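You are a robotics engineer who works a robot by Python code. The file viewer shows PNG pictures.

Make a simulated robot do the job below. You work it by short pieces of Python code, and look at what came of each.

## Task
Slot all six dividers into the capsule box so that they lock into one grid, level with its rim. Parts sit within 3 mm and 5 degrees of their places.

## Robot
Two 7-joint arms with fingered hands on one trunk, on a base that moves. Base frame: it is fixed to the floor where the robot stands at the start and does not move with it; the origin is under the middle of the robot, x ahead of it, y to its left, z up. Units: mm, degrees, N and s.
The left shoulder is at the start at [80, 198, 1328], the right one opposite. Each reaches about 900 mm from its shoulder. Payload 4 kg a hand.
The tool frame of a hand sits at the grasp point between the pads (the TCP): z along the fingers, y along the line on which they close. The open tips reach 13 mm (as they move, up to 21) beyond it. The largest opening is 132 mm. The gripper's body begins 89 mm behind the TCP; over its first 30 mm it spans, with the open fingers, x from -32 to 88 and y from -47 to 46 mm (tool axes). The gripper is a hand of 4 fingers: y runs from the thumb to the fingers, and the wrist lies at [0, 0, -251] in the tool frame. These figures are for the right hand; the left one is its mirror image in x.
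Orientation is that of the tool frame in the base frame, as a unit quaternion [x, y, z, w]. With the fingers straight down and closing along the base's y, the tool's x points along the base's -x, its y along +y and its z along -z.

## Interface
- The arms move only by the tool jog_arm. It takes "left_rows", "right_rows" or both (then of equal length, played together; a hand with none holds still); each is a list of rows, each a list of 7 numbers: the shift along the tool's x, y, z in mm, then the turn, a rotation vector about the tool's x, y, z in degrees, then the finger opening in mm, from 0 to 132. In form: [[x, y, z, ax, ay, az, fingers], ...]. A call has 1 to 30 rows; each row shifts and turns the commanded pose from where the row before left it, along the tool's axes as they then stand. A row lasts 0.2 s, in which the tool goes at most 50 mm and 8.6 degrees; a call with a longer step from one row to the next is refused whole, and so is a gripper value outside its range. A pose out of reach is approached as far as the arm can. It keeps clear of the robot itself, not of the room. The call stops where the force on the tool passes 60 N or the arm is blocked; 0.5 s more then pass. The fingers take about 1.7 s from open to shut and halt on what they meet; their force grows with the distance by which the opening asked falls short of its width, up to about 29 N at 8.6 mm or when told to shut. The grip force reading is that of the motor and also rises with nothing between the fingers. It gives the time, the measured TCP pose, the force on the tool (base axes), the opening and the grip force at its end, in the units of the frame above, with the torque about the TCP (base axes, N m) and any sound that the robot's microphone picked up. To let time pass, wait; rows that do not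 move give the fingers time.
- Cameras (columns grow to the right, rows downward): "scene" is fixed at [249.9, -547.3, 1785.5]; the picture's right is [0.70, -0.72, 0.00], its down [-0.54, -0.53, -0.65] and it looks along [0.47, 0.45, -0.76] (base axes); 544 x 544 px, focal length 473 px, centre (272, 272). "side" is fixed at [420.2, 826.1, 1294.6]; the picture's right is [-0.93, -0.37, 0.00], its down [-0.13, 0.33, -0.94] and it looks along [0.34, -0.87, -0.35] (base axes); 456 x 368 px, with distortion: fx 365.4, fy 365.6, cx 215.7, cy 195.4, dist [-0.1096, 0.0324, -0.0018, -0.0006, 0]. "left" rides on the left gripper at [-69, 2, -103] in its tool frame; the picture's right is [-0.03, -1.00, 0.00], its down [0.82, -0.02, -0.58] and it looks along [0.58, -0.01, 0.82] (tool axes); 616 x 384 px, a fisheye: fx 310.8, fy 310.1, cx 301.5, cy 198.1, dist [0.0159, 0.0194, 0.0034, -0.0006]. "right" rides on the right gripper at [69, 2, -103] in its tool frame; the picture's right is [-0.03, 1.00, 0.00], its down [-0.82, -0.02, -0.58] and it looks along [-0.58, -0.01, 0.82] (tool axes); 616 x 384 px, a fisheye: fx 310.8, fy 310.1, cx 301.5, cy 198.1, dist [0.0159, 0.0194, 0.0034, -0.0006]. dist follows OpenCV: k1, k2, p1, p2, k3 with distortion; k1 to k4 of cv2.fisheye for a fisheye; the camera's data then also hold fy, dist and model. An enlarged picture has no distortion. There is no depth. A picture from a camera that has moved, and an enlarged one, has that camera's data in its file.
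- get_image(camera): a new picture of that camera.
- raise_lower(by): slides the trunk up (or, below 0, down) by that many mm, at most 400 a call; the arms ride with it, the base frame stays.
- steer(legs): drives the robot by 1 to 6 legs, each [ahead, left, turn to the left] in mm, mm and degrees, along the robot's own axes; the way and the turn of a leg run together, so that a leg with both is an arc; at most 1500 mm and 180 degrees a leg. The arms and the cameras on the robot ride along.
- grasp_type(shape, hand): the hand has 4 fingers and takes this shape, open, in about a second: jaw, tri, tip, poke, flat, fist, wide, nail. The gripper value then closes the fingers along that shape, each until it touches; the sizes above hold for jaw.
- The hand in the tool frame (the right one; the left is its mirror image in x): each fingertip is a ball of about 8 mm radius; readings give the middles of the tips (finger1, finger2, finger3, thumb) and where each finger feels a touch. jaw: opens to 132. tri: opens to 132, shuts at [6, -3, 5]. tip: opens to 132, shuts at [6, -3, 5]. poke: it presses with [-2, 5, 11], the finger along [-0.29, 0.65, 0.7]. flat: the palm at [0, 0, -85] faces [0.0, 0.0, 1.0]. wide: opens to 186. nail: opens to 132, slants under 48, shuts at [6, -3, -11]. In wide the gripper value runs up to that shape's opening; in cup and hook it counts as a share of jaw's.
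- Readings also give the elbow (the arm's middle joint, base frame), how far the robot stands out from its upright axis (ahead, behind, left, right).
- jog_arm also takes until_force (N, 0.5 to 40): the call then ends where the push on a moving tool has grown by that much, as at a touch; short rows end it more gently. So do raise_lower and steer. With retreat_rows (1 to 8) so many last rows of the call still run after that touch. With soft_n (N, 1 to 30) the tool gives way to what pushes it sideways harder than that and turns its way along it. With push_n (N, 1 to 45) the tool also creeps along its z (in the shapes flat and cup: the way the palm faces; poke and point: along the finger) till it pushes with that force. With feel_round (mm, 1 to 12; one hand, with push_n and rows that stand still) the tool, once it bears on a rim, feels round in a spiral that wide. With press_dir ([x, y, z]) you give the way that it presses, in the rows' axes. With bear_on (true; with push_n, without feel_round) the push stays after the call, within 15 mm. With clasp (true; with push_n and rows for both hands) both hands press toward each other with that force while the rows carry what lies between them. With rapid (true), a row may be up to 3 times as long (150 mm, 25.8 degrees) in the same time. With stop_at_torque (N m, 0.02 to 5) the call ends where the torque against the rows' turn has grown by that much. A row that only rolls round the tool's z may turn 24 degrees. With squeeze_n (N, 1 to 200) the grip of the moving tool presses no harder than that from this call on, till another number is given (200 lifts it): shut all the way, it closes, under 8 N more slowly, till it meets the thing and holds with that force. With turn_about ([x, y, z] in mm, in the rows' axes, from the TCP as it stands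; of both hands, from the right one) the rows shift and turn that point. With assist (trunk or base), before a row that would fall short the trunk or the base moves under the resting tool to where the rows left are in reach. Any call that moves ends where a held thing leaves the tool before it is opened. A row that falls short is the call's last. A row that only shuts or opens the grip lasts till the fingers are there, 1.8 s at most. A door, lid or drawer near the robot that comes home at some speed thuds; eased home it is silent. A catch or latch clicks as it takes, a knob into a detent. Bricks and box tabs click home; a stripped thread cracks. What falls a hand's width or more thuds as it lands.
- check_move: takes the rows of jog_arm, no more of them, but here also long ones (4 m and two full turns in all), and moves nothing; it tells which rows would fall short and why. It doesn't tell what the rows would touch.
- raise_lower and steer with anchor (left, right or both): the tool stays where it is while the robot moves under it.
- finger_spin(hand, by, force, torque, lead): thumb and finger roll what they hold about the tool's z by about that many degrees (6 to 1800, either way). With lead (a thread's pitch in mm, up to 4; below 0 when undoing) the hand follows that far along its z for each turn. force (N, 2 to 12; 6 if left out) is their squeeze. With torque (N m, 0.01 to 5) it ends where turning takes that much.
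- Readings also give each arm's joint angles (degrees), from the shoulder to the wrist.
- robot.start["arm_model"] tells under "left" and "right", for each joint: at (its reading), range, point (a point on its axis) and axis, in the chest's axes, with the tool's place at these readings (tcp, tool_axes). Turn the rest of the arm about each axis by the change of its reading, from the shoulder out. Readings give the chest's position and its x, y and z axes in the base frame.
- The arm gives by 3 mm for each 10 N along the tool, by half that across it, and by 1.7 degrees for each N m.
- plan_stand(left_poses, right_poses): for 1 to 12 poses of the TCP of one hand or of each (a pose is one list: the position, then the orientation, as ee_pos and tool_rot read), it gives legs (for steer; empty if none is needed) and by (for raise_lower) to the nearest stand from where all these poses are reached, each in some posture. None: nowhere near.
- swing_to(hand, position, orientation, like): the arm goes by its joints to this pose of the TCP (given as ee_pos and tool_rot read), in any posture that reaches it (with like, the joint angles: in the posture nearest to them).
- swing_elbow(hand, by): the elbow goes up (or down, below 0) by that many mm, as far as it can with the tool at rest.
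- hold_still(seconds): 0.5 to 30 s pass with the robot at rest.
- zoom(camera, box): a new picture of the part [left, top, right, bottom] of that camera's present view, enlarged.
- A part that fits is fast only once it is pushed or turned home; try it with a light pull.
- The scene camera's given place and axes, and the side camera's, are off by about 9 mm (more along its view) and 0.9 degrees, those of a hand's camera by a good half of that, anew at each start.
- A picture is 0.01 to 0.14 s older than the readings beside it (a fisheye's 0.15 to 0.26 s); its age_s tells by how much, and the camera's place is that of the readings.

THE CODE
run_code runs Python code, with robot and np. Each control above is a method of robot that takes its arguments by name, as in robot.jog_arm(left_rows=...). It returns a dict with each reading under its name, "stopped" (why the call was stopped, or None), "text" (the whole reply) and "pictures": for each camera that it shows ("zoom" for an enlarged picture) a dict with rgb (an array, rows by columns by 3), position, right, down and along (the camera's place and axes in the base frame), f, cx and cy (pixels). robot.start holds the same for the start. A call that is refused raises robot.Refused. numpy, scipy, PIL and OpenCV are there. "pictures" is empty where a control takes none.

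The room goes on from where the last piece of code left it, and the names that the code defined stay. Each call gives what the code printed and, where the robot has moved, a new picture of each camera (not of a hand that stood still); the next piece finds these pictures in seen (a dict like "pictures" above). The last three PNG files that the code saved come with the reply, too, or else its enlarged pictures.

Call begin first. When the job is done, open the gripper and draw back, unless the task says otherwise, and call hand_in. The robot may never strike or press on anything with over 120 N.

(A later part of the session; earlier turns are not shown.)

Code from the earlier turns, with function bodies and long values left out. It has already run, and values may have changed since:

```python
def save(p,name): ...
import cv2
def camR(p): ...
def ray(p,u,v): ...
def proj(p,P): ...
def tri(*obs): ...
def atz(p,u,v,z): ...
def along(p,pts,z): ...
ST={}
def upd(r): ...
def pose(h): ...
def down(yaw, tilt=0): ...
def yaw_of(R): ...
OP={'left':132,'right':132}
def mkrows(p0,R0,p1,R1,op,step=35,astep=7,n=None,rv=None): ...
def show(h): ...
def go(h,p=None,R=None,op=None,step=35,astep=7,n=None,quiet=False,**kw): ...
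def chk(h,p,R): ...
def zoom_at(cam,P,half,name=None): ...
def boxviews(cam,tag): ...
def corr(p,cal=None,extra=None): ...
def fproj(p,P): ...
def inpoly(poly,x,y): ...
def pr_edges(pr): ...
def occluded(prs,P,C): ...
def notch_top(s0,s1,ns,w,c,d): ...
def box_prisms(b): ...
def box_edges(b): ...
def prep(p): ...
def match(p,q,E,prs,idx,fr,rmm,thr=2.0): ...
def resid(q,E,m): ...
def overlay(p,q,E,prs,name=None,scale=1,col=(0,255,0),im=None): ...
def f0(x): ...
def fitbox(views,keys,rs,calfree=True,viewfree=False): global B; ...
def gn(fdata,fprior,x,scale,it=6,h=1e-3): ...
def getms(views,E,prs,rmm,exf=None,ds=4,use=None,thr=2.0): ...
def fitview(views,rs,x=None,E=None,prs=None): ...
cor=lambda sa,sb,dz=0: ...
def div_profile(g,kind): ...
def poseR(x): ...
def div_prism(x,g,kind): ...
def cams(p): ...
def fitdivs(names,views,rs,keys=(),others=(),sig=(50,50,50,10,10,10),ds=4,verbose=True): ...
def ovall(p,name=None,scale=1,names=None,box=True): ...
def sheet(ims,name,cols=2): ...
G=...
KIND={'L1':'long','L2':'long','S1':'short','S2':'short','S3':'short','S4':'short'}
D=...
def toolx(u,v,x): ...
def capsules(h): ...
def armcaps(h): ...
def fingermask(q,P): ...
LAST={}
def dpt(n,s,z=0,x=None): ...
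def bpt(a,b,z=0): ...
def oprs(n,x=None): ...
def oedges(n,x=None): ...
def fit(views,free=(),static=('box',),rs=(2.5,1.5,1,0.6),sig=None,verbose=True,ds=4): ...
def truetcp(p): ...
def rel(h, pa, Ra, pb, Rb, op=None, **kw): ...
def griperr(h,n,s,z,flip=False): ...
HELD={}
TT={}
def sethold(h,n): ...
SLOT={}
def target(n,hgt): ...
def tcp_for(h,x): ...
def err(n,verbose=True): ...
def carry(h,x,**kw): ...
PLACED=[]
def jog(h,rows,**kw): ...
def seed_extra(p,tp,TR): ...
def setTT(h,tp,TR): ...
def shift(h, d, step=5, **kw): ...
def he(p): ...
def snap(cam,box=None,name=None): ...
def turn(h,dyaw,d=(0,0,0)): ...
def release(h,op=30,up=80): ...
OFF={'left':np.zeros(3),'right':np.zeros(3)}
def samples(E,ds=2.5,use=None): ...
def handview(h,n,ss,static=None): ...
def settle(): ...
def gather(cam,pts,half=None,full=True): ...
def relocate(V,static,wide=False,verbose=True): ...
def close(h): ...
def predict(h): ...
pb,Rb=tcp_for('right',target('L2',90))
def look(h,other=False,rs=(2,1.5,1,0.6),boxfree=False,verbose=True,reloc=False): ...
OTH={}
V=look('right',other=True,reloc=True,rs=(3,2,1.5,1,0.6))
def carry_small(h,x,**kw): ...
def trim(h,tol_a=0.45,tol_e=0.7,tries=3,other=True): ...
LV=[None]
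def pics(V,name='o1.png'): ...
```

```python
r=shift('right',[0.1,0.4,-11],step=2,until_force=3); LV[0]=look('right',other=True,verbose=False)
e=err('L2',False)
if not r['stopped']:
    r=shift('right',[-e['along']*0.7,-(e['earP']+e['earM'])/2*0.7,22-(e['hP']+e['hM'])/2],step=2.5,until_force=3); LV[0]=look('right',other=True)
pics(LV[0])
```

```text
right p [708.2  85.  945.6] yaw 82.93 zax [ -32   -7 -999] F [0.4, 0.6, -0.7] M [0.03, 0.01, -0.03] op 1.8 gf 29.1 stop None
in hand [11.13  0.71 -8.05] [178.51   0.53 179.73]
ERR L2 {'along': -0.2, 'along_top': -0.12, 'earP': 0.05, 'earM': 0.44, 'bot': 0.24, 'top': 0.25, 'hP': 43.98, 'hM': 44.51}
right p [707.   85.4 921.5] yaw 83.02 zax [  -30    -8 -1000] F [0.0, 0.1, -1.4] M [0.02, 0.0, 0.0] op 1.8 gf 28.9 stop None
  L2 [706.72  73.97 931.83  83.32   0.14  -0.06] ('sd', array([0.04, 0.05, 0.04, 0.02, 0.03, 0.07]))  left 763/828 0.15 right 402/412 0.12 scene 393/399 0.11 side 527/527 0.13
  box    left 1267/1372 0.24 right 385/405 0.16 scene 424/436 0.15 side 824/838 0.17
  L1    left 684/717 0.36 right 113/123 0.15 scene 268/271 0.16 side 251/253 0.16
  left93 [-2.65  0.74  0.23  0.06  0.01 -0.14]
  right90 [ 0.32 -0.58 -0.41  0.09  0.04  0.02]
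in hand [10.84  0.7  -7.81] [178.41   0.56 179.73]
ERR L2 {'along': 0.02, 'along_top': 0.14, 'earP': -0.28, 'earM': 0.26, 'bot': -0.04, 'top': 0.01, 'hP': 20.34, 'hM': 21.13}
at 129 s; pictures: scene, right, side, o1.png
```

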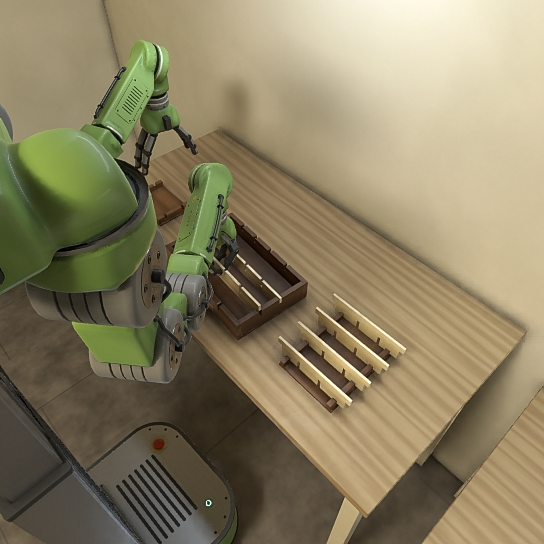

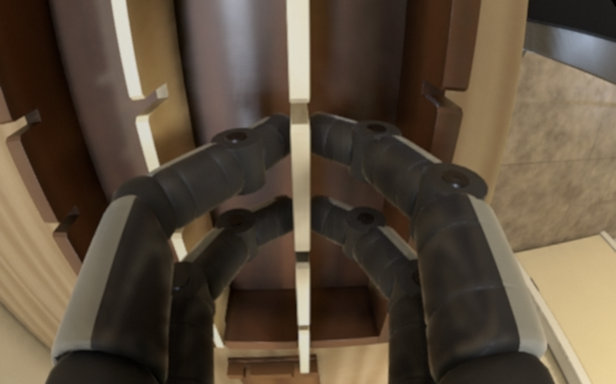

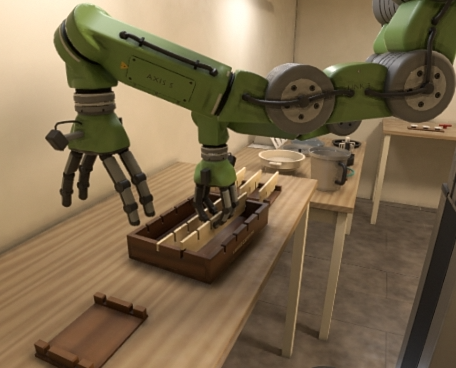

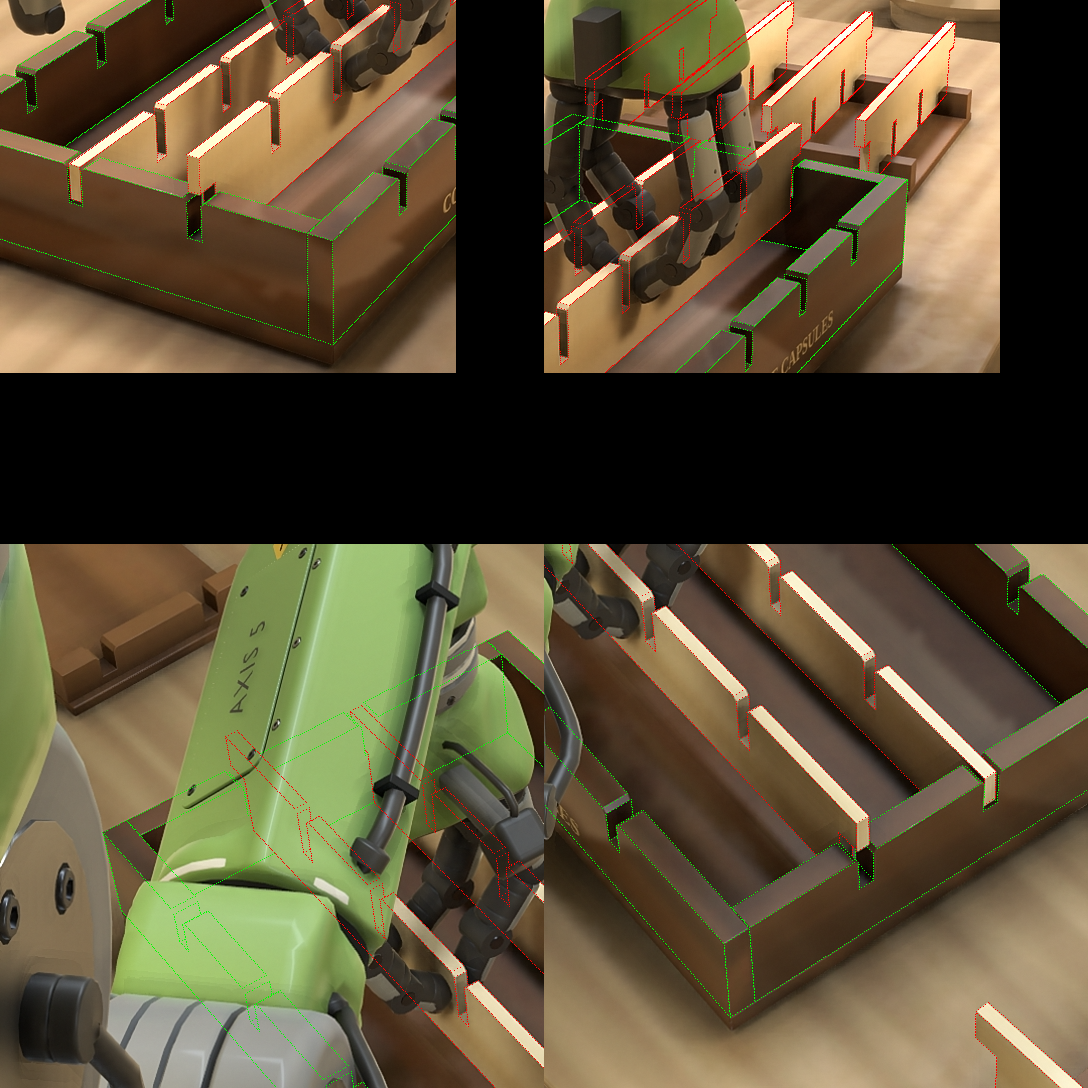

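```python
r=shift('right',[0,0,-24],step=1.6,until_force=5); LV[0]=look('right',other=True,rs=(3,2,1.5,1,0.6))
pics(LV[0])
```

```text
right p [706.5  83.7 900.8] yaw 82.94 zax [  -26    -4 -1000] F [-1.0, -0.6, 3.8] M [0.03, 0.01, 0.05] op 1.9 gf 28.8 stop None
  L2 [706.4   73.56 910.81  83.39  -0.05   0.22] ('sd', array([0.03, 0.05, 0.04, 0.02, 0.03, 0.07]))  left 996/1069 0.13 right 396/412 0.11 scene 369/372 0.13 side 492/496 0.11
  box    left 1261/1354 0.22 right 375/390 0.13 scene 369/388 0.14 side 803/812 0.18
  L1    left 1048/1133 0.22 right 109/117 0.07 scene 213/215 0.16 side 283/286 0.15
  left97 [-2.75  0.44  0.7   0.04  0.02 -0.14]
  right94 [-0.99  1.51 -0.47 -0.01 -0.05 -0.2 ]
in hand [10.99  0.71 -8.09] [178.8    0.62 179.66]
ERR L2 {'along': -0.26, 'along_top': -0.3, 'earP': 0.27, 'earM': 0.44, 'bot': 0.47, 'top': 0.29, 'hP': -0.14, 'hM': -0.41}
at 133 s; pictures: scene, right, side, o1.png
```

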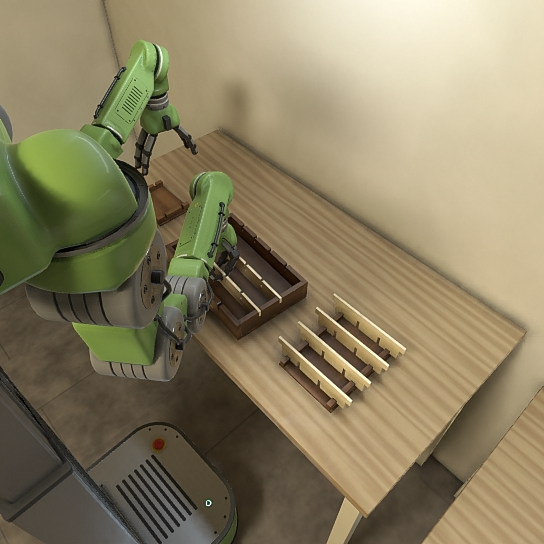

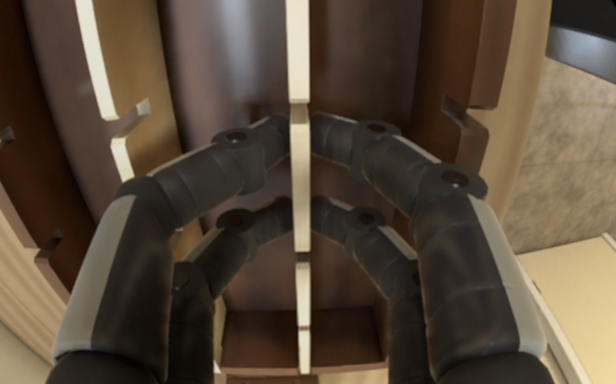

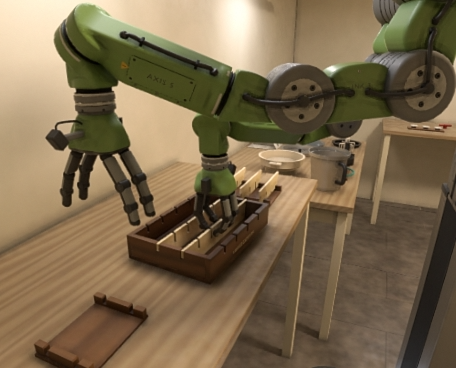

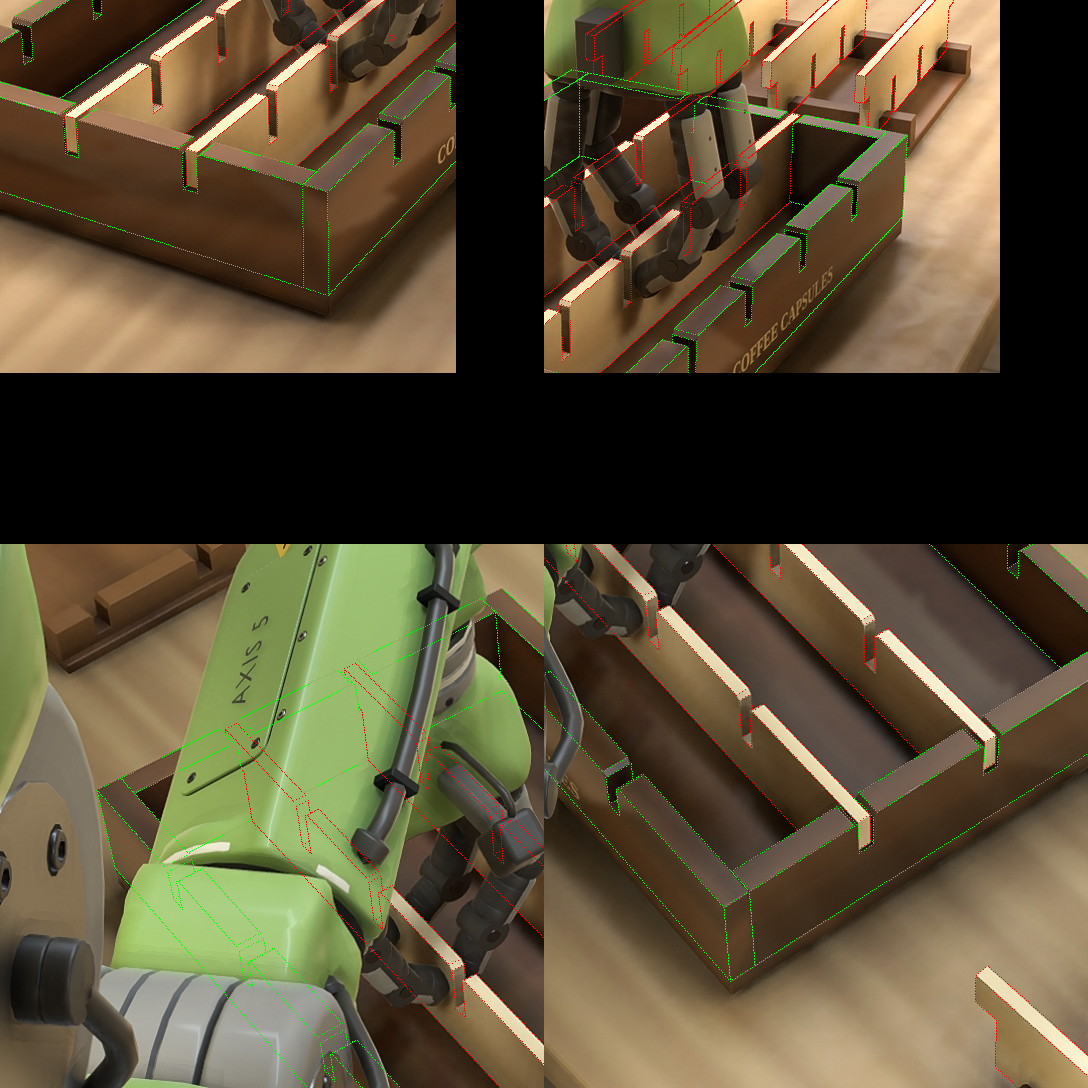

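```python
release('right',op=28,up=110)
go('right',[790,-200,1010],down(83),op=30)
V=gather('scene',[bpt(0,110),bpt(0,-110)])+gather('side',[bpt(0,110),bpt(0,-110)])
W=gather('left',[bpt(-10,140),bpt(-10,0)]); seed_extra(W[0],*OTH['left'])
fit(V+W,free=('L1','L2','box'),static=(),rs=(1.5,1,0.6)); err('L1'); err('L2')
for n in('S1','S2','S3','S4'):
    D[n][4:]=0
    print(n); chk('right',dpt(n,-9,-3),down(D[n][3]));
pics(V)
```

```text
right p [706.8  84.1 901. ] yaw 82.94 zax [  -27    -5 -1000] F [0.3, 0.4, -0.4] M [0.0, 0.03, -0.01] op 27.6 gf 0.1 stop None
right p [ 707.2   85.6 1009.9] yaw 82.94 zax [  -29    -4 -1000] F [0.1, 0.6, -0.4] M [0.0, -0.04, -0.01] op 27.7 gf 0.2 stop None
right p [ 793.7 -198.1 1009.8] yaw 83.03 zax [   -4     2 -1000] F [-0.4, 0.3, -0.1] M [-0.01, 0.05, -0.01] op 30.0 gf 0.0 stop None
  L1 [768.6   66.85 910.92  83.4    0.02   0.11] ('sd', array([0.04, 0.06, 0.04, 0.02, 0.02, 0.07]))  left 993/1081 0.21 scene 237/237 0.16 side 768/780 0.16
  L2 [706.52  74.02 910.91  83.4    0.02   0.09] ('sd', array([0.04, 0.06, 0.04, 0.02, 0.03, 0.07]))  left 987/1063 0.13 scene 237/238 0.12 side 646/651 0.15
  box [746.27  69.27  -6.59] ('sd', array([0.03, 0.04, 0.01]))  left 1598/1703 0.22 scene 484/499 0.12 side 1030/1049 0.16
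  left100 [-3.16  0.36  0.22  0.02  0.06 -0.16]
ERR L1 {'along': 0.15, 'along_top': 0.17, 'earP': -0.56, 'earM': -0.51, 'bot': -0.47, 'top': -0.56, 'hP': -0.24, 'hM': -0.11}
ERR L2 {'along': 0.15, 'along_top': 0.16, 'earP': 0.18, 'earM': 0.23, 'bot': 0.26, 'top': 0.18, 'hP': -0.24, 'hM': -0.13}
S1
every row is in reach
right fingertips at the last pose, as now bent (base frame): [[693.0, -246.0, 900.0], [692.0, -282.0, 900.0], [646.0, -281.0, 900.0], [647.0, -245.0, 900.0]]
S2
every row is in reach
right fingertips at the last pose, as now bent (base frame): [[705.0, -301.0, 900.0], [706.0, -265.0, 900.0], [752.0, -266.0, 900.0], [751.0, -302.0, 900.0]]
S3
every row is in reach
right fingertips at the last pose, as now bent (base frame): [[812.0, -250.0, 900.0], [811.0, -286.0, 900.0], [765.0, -284.0, 900.0], [766.0, -248.0, 900.0]]
S4
every row is in reach
right fingertips at the last pose, as now bent (base frame): [[824.0, -304.0, 900.0], [825.0, -268.0, 900.0], [871.0, -270.0, 900.0], [870.0, -306.0, 900.0]]
at 141 s; pictures: scene, right, side, o1.png
```

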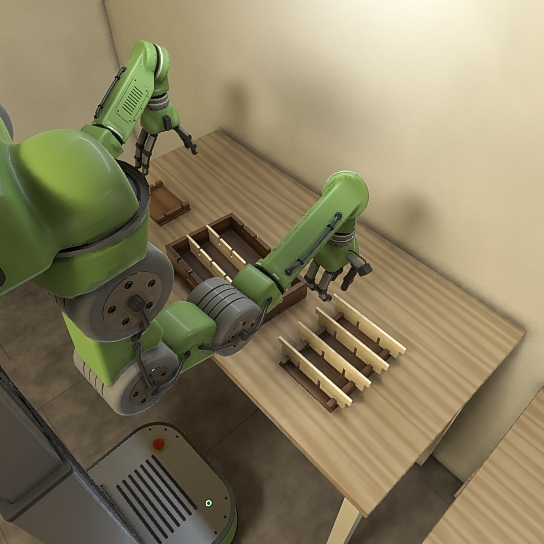

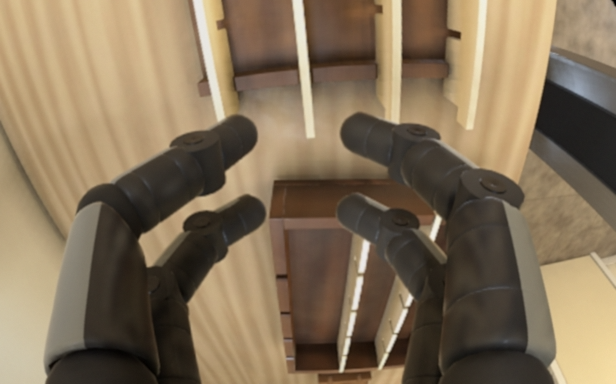

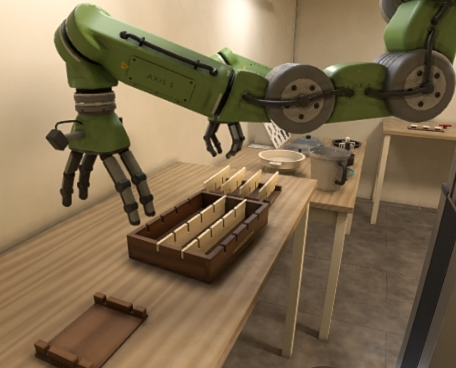

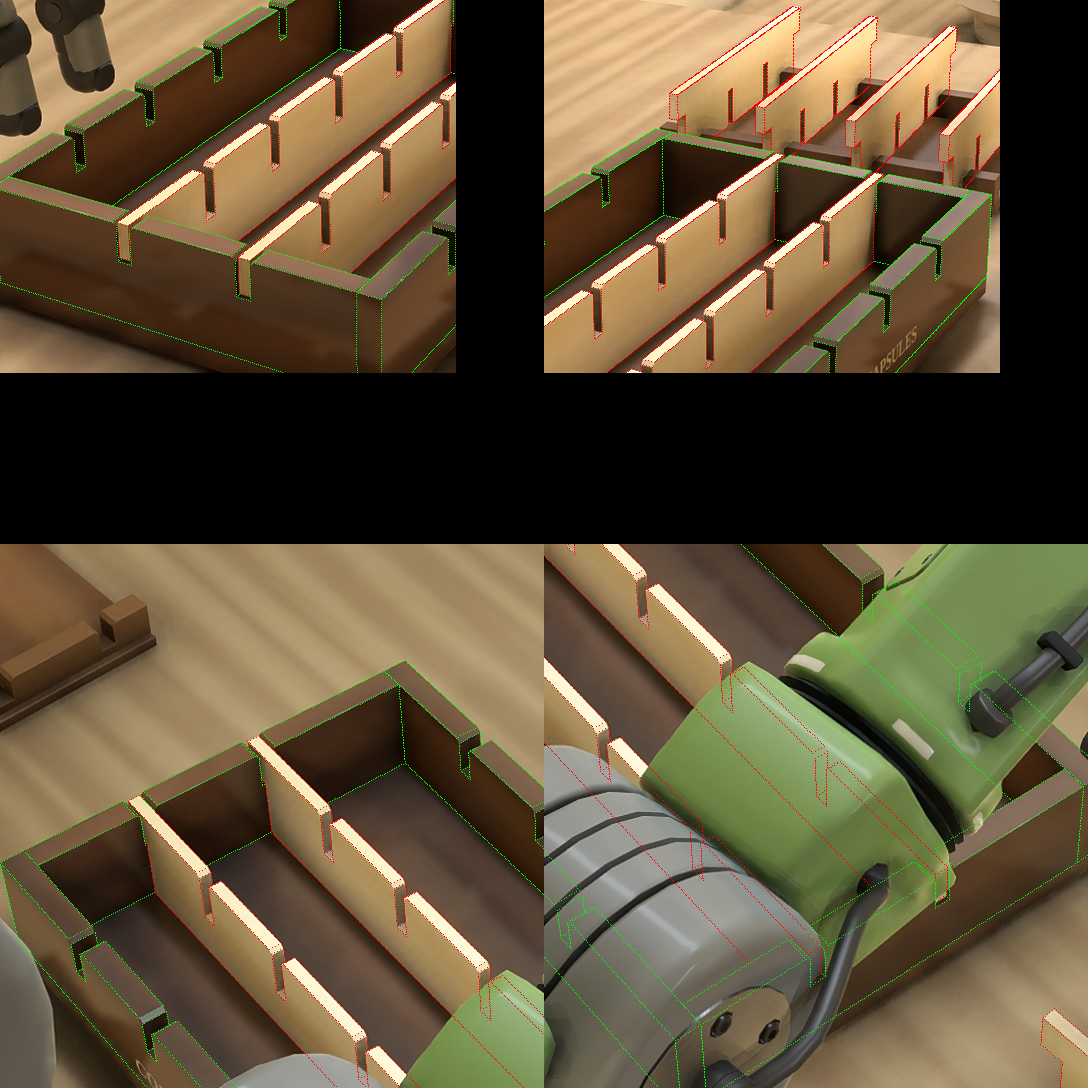

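```python
SLOT.update(S4='b0',S2='b1',S3='b2',S1='b3')
GS,GZ=-9,-3.5
def rackview(n,wide=False):
    rack=[m for m in('S1','S2','S3','S4') if m not in PLACED]
    pts=[dpt(n,105),dpt(n,-60)]+[dpt(m,s,-20) for m in rack if m!=n and abs(int(m[1])-int(n[1]))<=1 for s in(-70,-20,20,70)]
    V=gather('right',pts); relocate(V,tuple(rack)+('box',),wide=wide); return V
n='S4'
go('right',dpt(n,GS,70),down(D[n][3]),op=30)
go('right',dpt(n,GS,25),down(D[n][3]),step=15)
V=rackview(n,wide=True)
tp,TR,Pg,Rg=griperr('right',n,GS,25)
sheet([ovall(p) for p in V[:4]],'o1.png')
```

```text
right p [ 847.8 -285.6  977.1] yaw 88.22 zax [    0    -3 -1000] F [-0.1, 0.1, -0.1] M [0.03, -0.01, 0.01] op 30.0 gf 0.0 stop None
right p [ 848.  -286.6  932.7] yaw 87.73 zax [    3     3 -1000] F [-0.8, 0.3, 0.2] M [0.0, 0.0, -0.02] op 30.0 gf 0.0 stop None
  relocate [0.59, 0.58, 0.58] off [1.73 1.81 0.29] dev 1.7 rot [-0.02 -0.08 -0.06]
grip err (tool mm) [0.34 2.88 0.94] deg [-0.33  0.12 -0.11]
at 144 s; pictures: scene, right, side, o1.png
```

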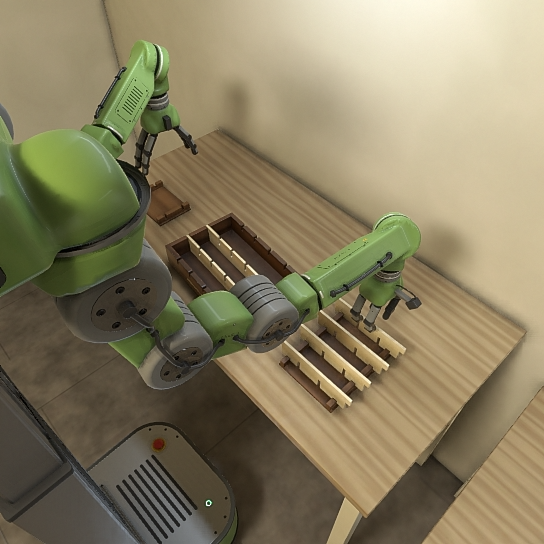

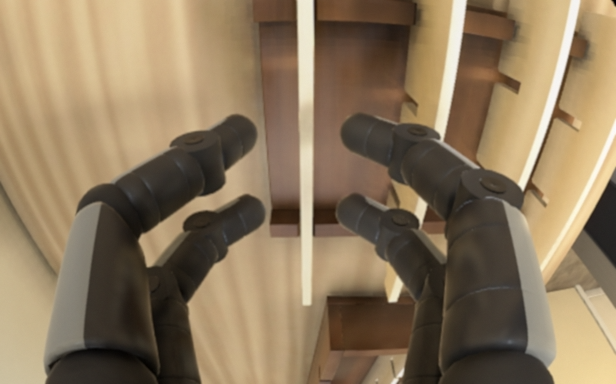

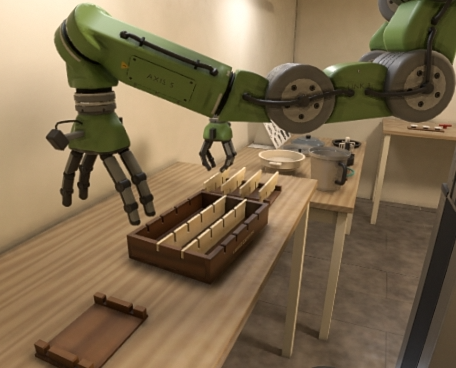

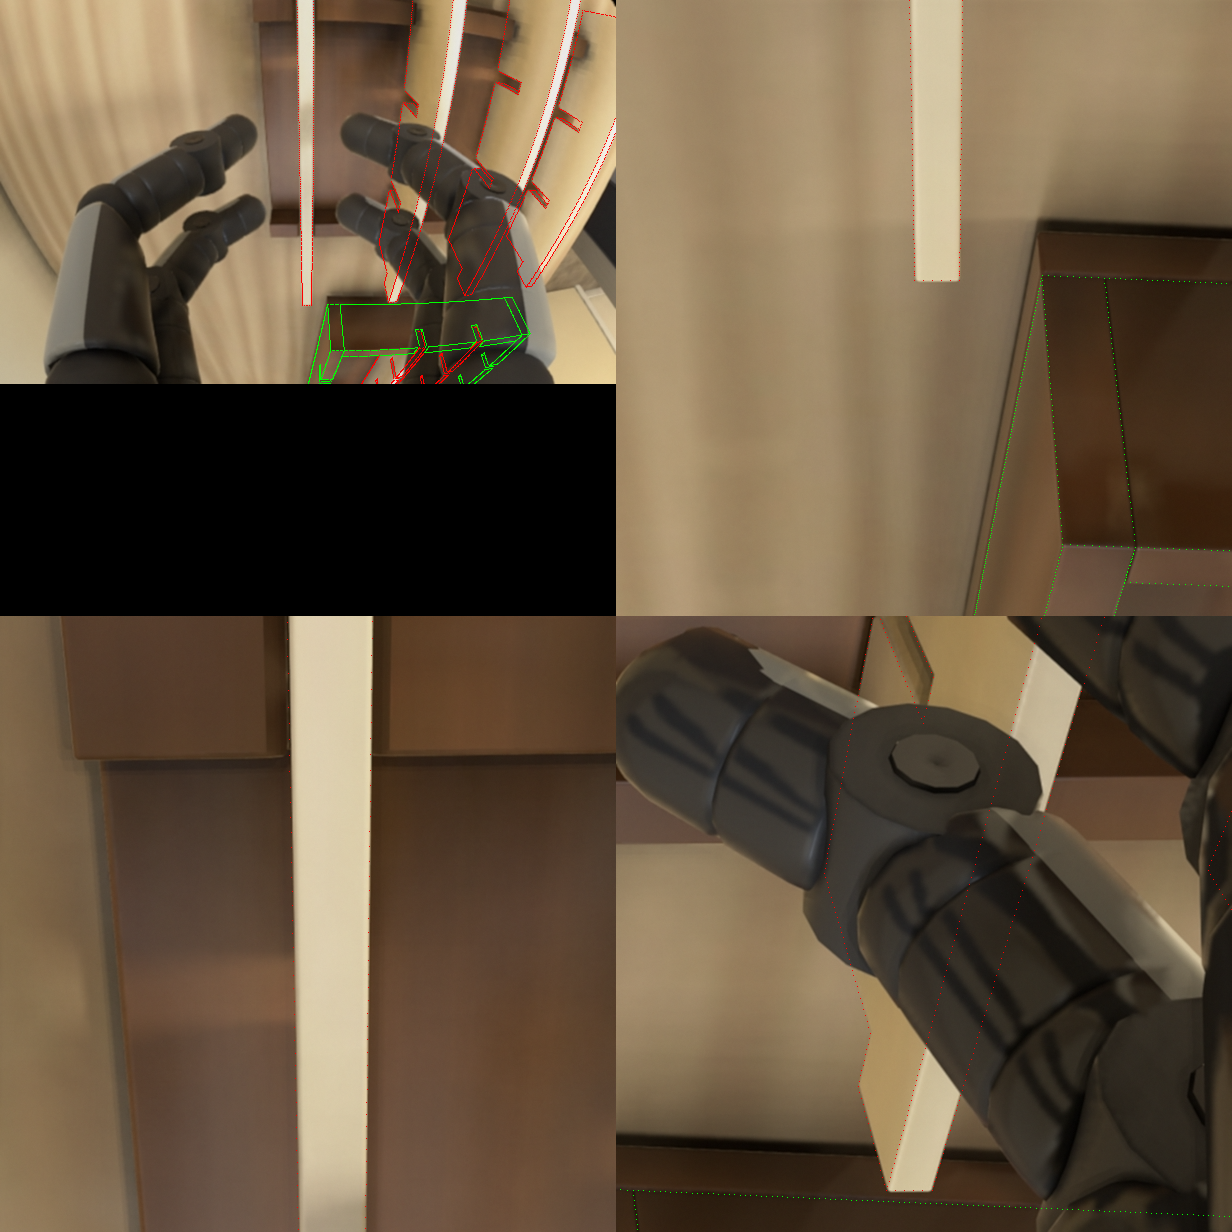

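```python
def togrip(n):
    tp,TR,Pg,Rg=griperr('right',n,GS,GZ)
    r=rel('right',tp,TR,Pg,Rg,step=8,until_force=4)
    if r['stopped']: return False
    for i in range(4):
        V=rackview(n); LV[0]=V
        tp,TR,Pg,Rg=griperr('right',n,GS,GZ); d=TR.inv().apply(Pg-tp)-[0,0.4,0]
        if abs(d[1])<0.8 and abs(d[0])<0.7 and abs(d[2])<0.9: return True
        if np.linalg.norm(d)>4.5 or i==3: return False
        jog('right',[[*map(float,d*0.8),0,0,0,OP['right']]])
def grip(n):
    tp,TR=truetcp(LAST['right'][0])
    close('right')
    rack=tuple(m for m in('S1','S2','S3','S4') if m not in PLACED and m!=n)
    V=gather('right',[dpt(n,105),dpt(n,-60),dpt(n,0)]); seed_extra(V[0],tp,TR)
    V+=gather('scene',[dpt(n,s) for s in(70,-70)])+gather('side',[dpt(n,0,-20)])
    fit(V,free=(n,),static=rack+('box',),rs=(1.5,1,0.6))
    sethold('right',n); print('in hand',HELD['right'][1],HELD['right'][2].as_euler('xyz',degrees=True)); LV[0]=V
if togrip(n): grip(n)
V=LV[0]; sheet([ovall(p) for p in V[:1]+V[-3:]],'o1.png')
```

```text
grip err (tool mm) [ 0.4   3.04 29.44] deg [-0.33  0.12 -0.11]
right p [ 845.4 -286.1  906.5] yaw 88.06 zax [    0     3 -1000] F [0.3, -0.1, 0.7] M [0.01, 0.0, 0.03] op 30.0 gf 0.0 stop None
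  relocate [0.67, 0.67, 0.67] off [1.44 2.49 1.43] dev 1.4 rot [ 0.03 -0.14 -0.09]
grip err (tool mm) [ 0.23 -0.3   1.84] deg [-0.06  0.1   0.13]
  relocate [0.64, 0.64, 0.64] off [ 2.4   2.3  -0.16] dev 1.3 rot [ 0.04 -0.04 -0.08]
grip err (tool mm) [ 0.11 -0.14 -0.99] deg [-0.    0.14  0.13]
  relocate [0.64, 0.64, 0.64] off [1.48 2.58 0.46] dev 0.6 rot [-0.01 -0.07 -0.03]
grip err (tool mm) [-0.39  0.43  0.25] deg [-0.03  0.13  0.13]
right p [ 844.4 -286.   904.3] yaw 88.06 zax [    0     3 -1000] F [-0.2, 0.1, 0.9] M [0.0, 0.01, 0.03] op 1.8 gf 29.2 stop None
[[17.7, 7.2, 5.2], [-17.9, 8.4, 5.2], [-17.7, -8.0, 4.8], [19.0, -6.7, 3.5]] [[17.5, 3.7, 4.9], [-18.0, 4.3, 5.1], [-18.2, -1.9, 5.6], [17.7, -1.9, 4.0]]
  S4 [ 846.51 -276.28  910.16   88.09   -0.15   -1.69] ('sd', array([0.08, 0.07, 0.09, 0.05, 0.07, 0.15]))  right 186/186 0.08 scene 209/220 0.09 side 193/201 0.11
  S1    right 74/78 0.24 side 62/64 0.09
  S2    right 88/99 0.05 scene 64/68 0.08 side 280/286 0.09
  S3    right 58/61 0.05 scene 265/280 0.09 side 282/287 0.10
  box    right 113/128 0.11 side 322/333 0.15
  right105 [-0.99  2.29  1.15 -0.05 -0.14 -0.06]
in hand [-9.32  1.26 -4.85] [ 178.41   -0.02 -179.98]
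at 152 s; pictures: scene, right, side, o1.png
```

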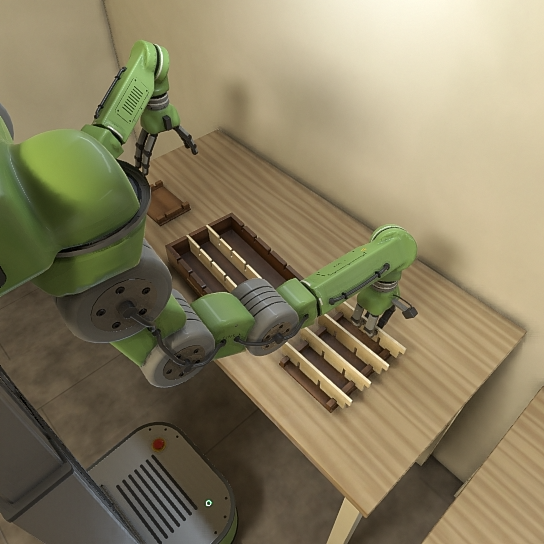

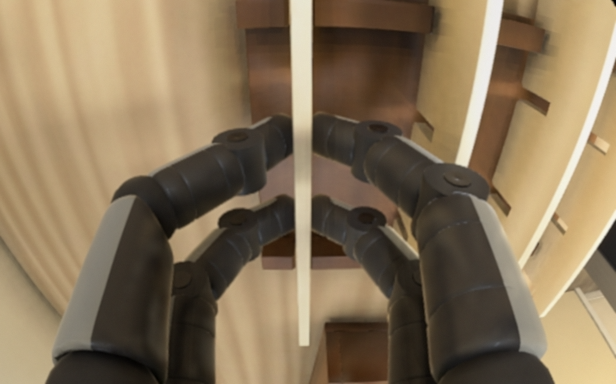

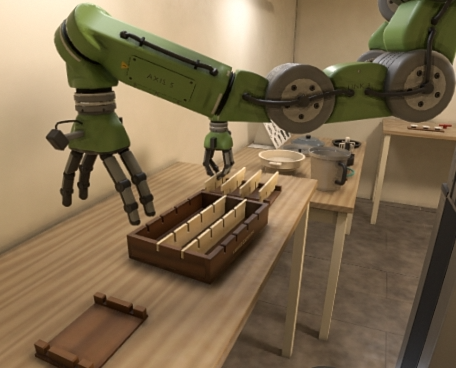

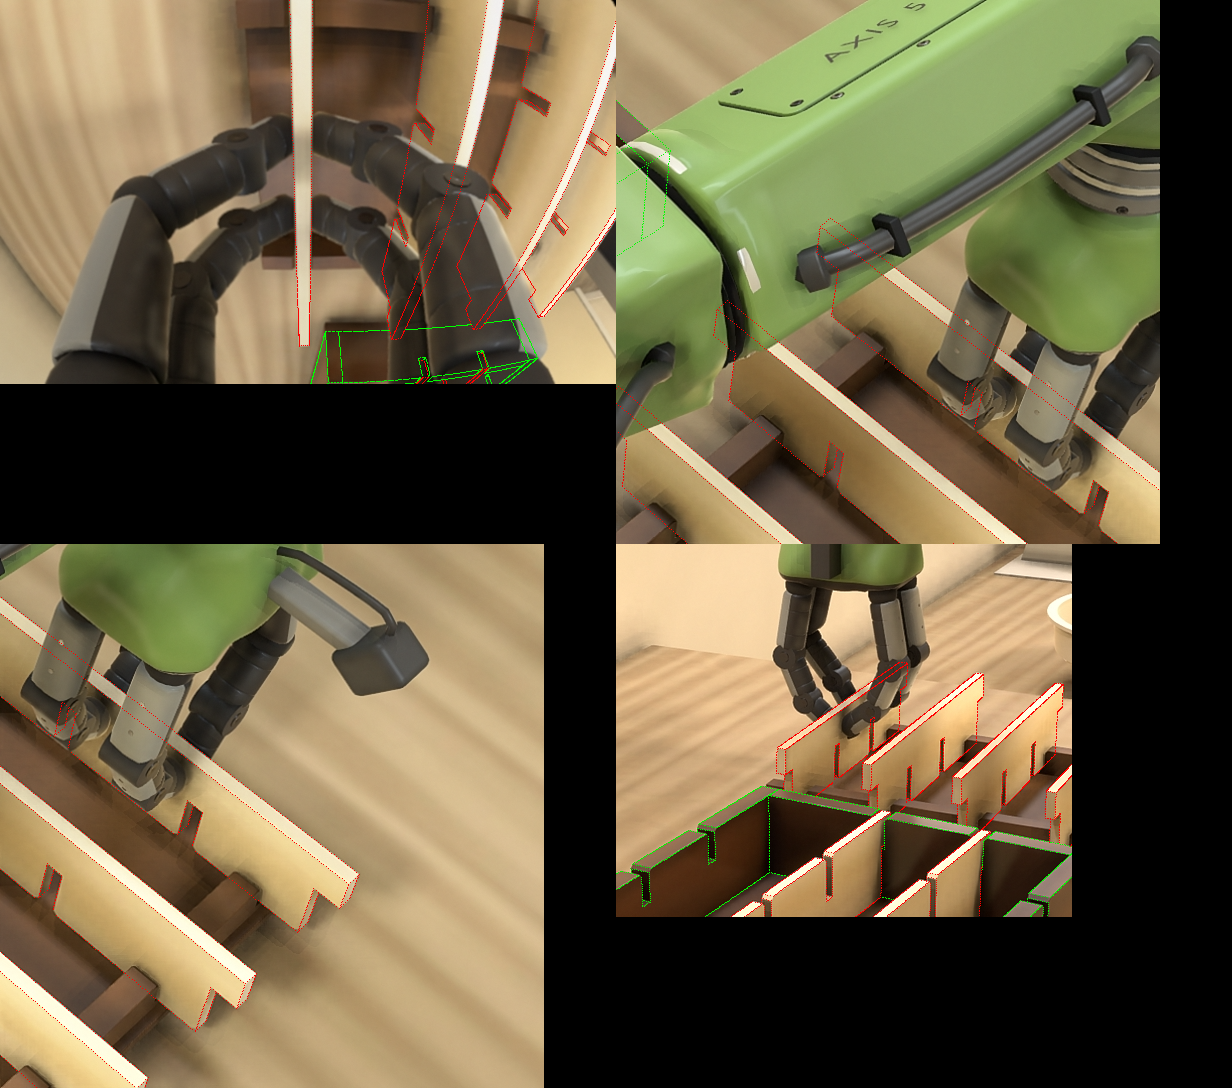

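```python
def liftcarry(n):
    r=jog('right',[[0,0,-4,0,0,0,0]]*6,until_force=4); show('right')
    if r['stopped']: return False
    jog('right',[[0,0,-22,0,0,0,0]]*3); show('right'); predict('right')
    pb,Rb=tcp_for('right',target(n,85)); t=robot.check_move(right_rows=mkrows(*TT['right'],pb,Rb,0,30,6)[:30])['text']; print(t.split('\n')[0])
    if not t.startswith('every'): return False
    carry('right',target(n,85),step=30,astep=6)
    LV[0]=look('right',other=True,reloc=True,rs=(3,2,1.5,1,0.6)); return True
liftcarry(n); pics(LV[0])
```

```text
right p [ 845.9 -286.   928.6] yaw 88.06 zax [    0     3 -1000] F [0.1, 0.7, -0.7] M [0.02, -0.02, -0.01] op 1.8 gf 29.4 stop None
right p [ 846.5 -286.4  994.7] yaw 88.06 zax [    0     3 -1000] F [0.5, 0.0, -1.0] M [0.02, -0.02, 0.02] op 1.8 gf 29.4 stop None
every row is in reach
right p [722.8 -18.4 990.2] yaw -6.32 zax [   -6    28 -1000] F [-0.7, -0.2, 0.4] M [0.02, 0.01, 0.0] op 1.8 gf 28.6 stop None
  relocate [0.42, 0.42, 0.41] off [0.7  0.58 0.52] dev 2.1 rot [-0.08 -0.12 -0.17]
  relocate [0.5, 0.5, 0.5] off [-1.97 -1.12 -1.06] dev 1.8 rot [ 0.06 -0.09 -0.09]
  S4 [732.47 -18.57 995.63  -6.26   0.19   0.34] ('sd', array([0.05, 0.1 , 0.05, 0.05, 0.04, 0.18]))  left 377/399 0.16 right 186/186 0.09 scene 76/84 0.07 side 447/459 0.17
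  box    left 1959/2116 0.20 right 307/342 0.25 scene 312/330 0.11 side 532/558 0.15
  L1    left 986/1125 0.19 right 195/204 0.30 scene 253/254 0.14 side 340/347 0.18
  L2    left 1005/1090 0.15 right 458/491 0.18 scene 205/211 0.18 side 317/321 0.16
  left111 [-1.62  0.55  1.54  0.07 -0.1  -0.09]
  right108 [ 0.42  0.44  0.28 -0.1  -0.02 -0.13]
in hand [-9.23  1.05 -4.9 ] [ 178.87    0.18 -179.94]
ERR S4 {'along': -3.79, 'along_top': -3.62, 'earP': -2.44, 'earM': -3.58, 'bot': -2.82, 'top': -3.11, 'hP': 84.19, 'hM': 84.89}
at 161 s; pictures: scene, right, side, o1.png
```

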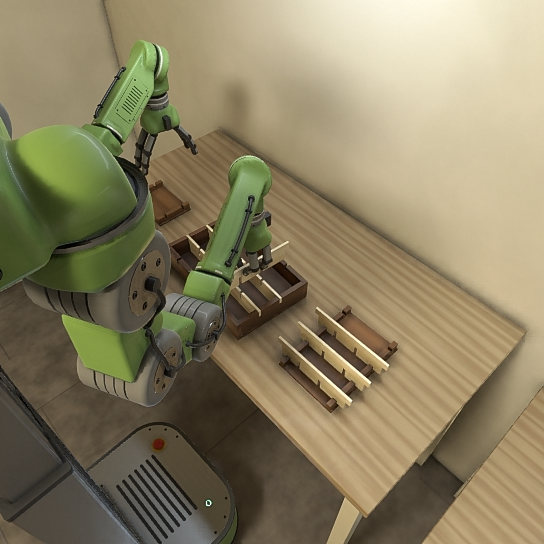

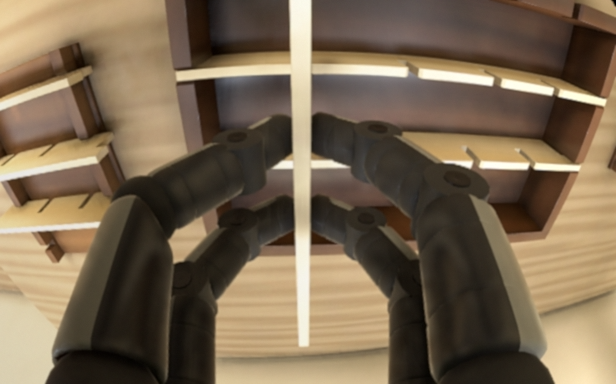

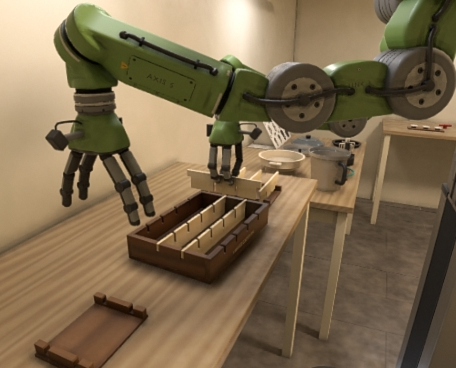

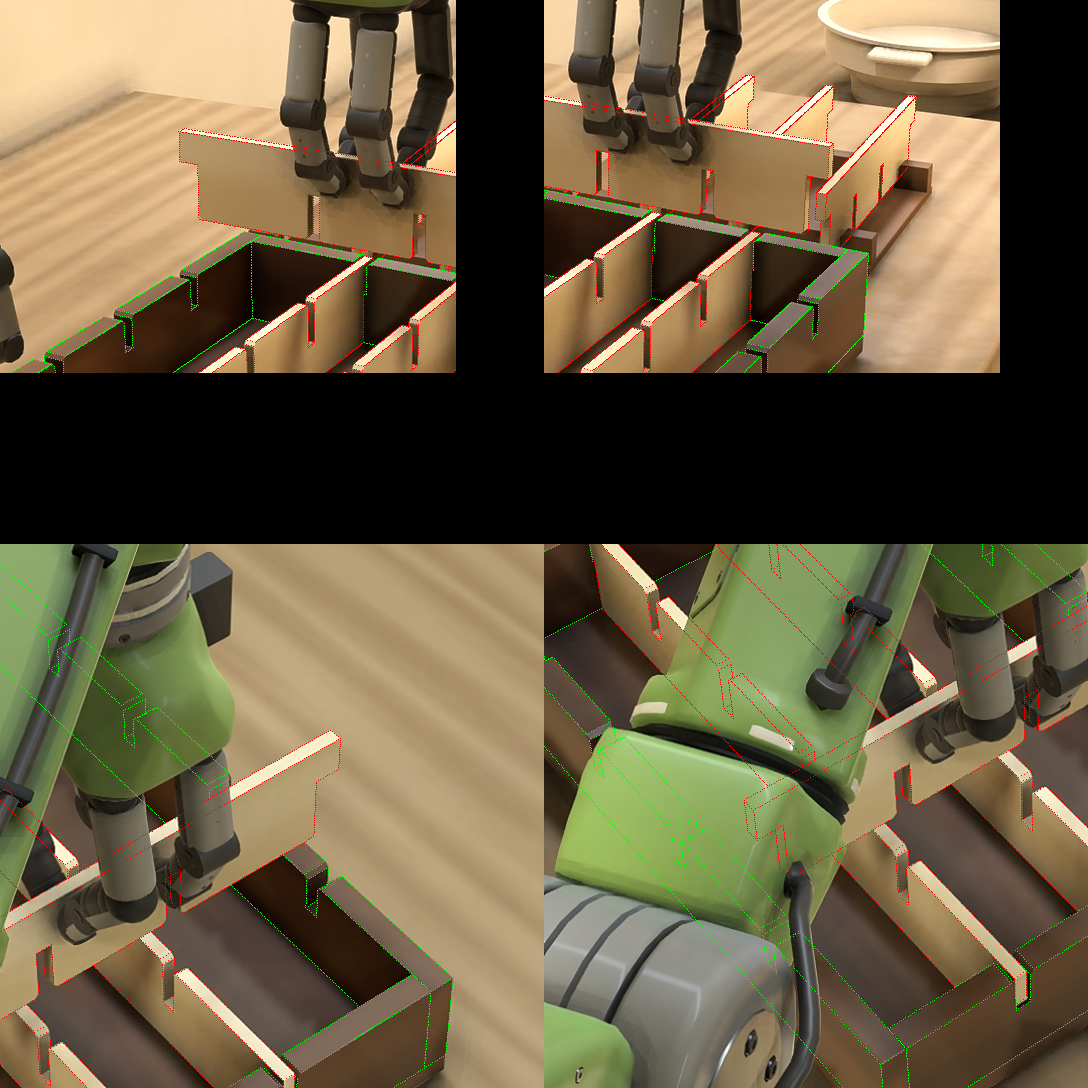

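```python
carry_small('right',target(n,56),step=8,until_force=4)
LV[0]=look('right',other=True,verbose=False,rs=(3,2,1.5,1,0.6))
a=zoom_at('side',dpt(n,-9,-45),22); b=zoom_at('left',dpt(n,-9,-45),38)
sheet([cv2.resize(a['rgb'].astype('uint8'),None,fx=1.4,fy=1.4,interpolation=cv2.INTER_CUBIC),b['rgb'].astype('uint8')],'o1.png')
```

```text
right p [725.8 -14.6 963. ] yaw -6.88 zax [    3    18 -1000] F [-0.4, -0.2, -0.7] M [0.0, 0.04, 0.02] op 1.8 gf 29.5 stop None
in hand [-9.12  1.01 -4.82] [ 179.01    0.22 -179.93]
ERR S4 {'along': -0.31, 'along_top': -0.43, 'earP': 0.03, 'earM': 0.68, 'bot': 0.41, 'top': 0.33, 'hP': 58.38, 'hM': 57.88}
at 163 s; pictures: scene, right, side, o1.png
```

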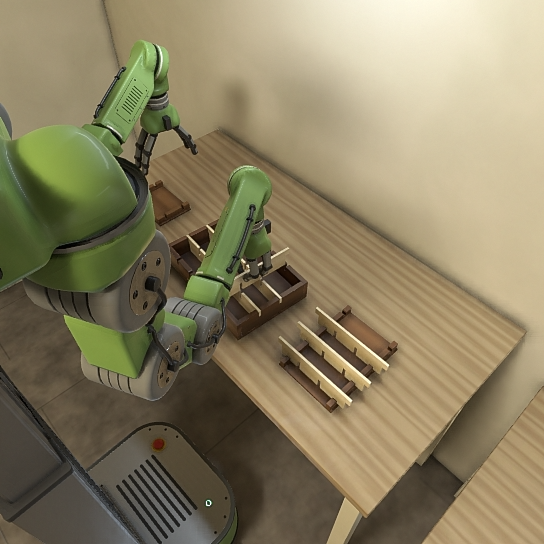

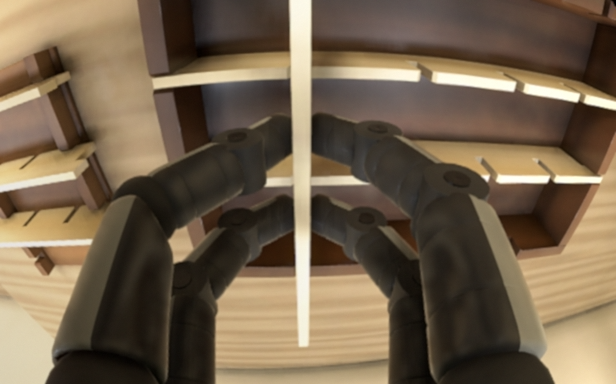

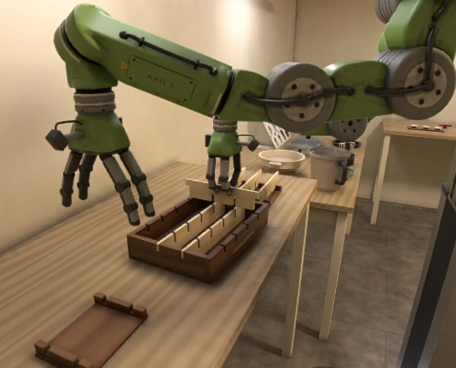

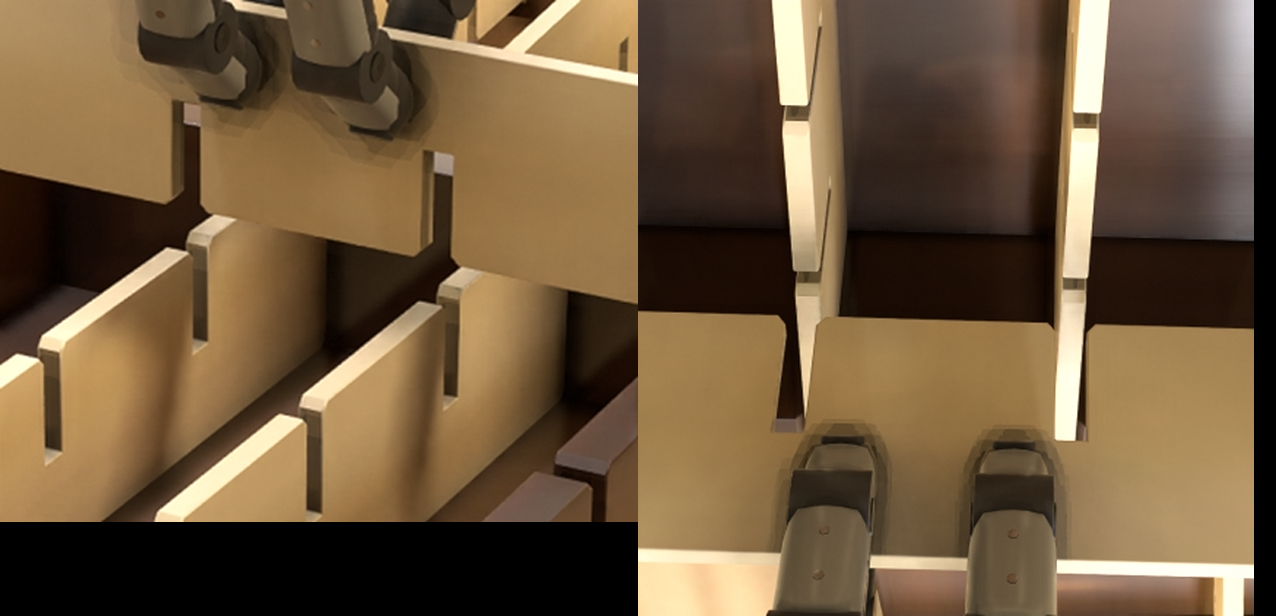

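```python
def stage(n,hgt,force=3,step=2,gain=0.7,a0=0.15):
    e=err(n,False); d=[(a0-e['along'])*gain,-(e['earP']+e['earM'])/2*gain,hgt-(e['hP']+e['hM'])/2]
    r=shift('right',d,step=step,until_force=force); LV[0]=look('right',other=True,verbose=False,rs=(2.5,2,1.5,1,0.6))
    return not r['stopped']
def okay(n,ta,te):
    e=err(n,False); return abs(e['along']-0.15)<ta and max(abs(e['earP']),abs(e['earM']))<te
ok=stage(n,44) and okay(n,0.9,1.5) and stage(n,28)
print(ok); pics(LV[0])
```

```text
right p [724.9 -15.5 948.3] yaw -6.77 zax [    3    20 -1000] F [-0.8, 0.2, -0.7] M [-0.01, -0.01, 0.0] op 1.8 gf 28.9 stop None
in hand [-9.15  1.   -4.76] [ 179.25    0.33 -179.97]
ERR S4 {'along': -0.65, 'along_top': -0.83, 'earP': -1.09, 'earM': -0.64, 'bot': -0.66, 'top': -0.98, 'hP': 42.76, 'hM': 41.99}
right p [727.2 -16.6 934.5] yaw -6.88 zax [    3    20 -1000] F [0.3, 0.2, -0.6] M [-0.01, -0.02, -0.02] op 1.9 gf 29.5 stop None
in hand [-9.13  0.97 -4.75] [ 179.12    0.21 -179.99]
ERR S4 {'along': -0.05, 'along_top': -0.11, 'earP': -0.86, 'earM': -0.38, 'bot': -0.52, 'top': -0.67, 'hP': 28.73, 'hM': 28.49}
True
at 168 s; pictures: scene, right, side, o1.png
```

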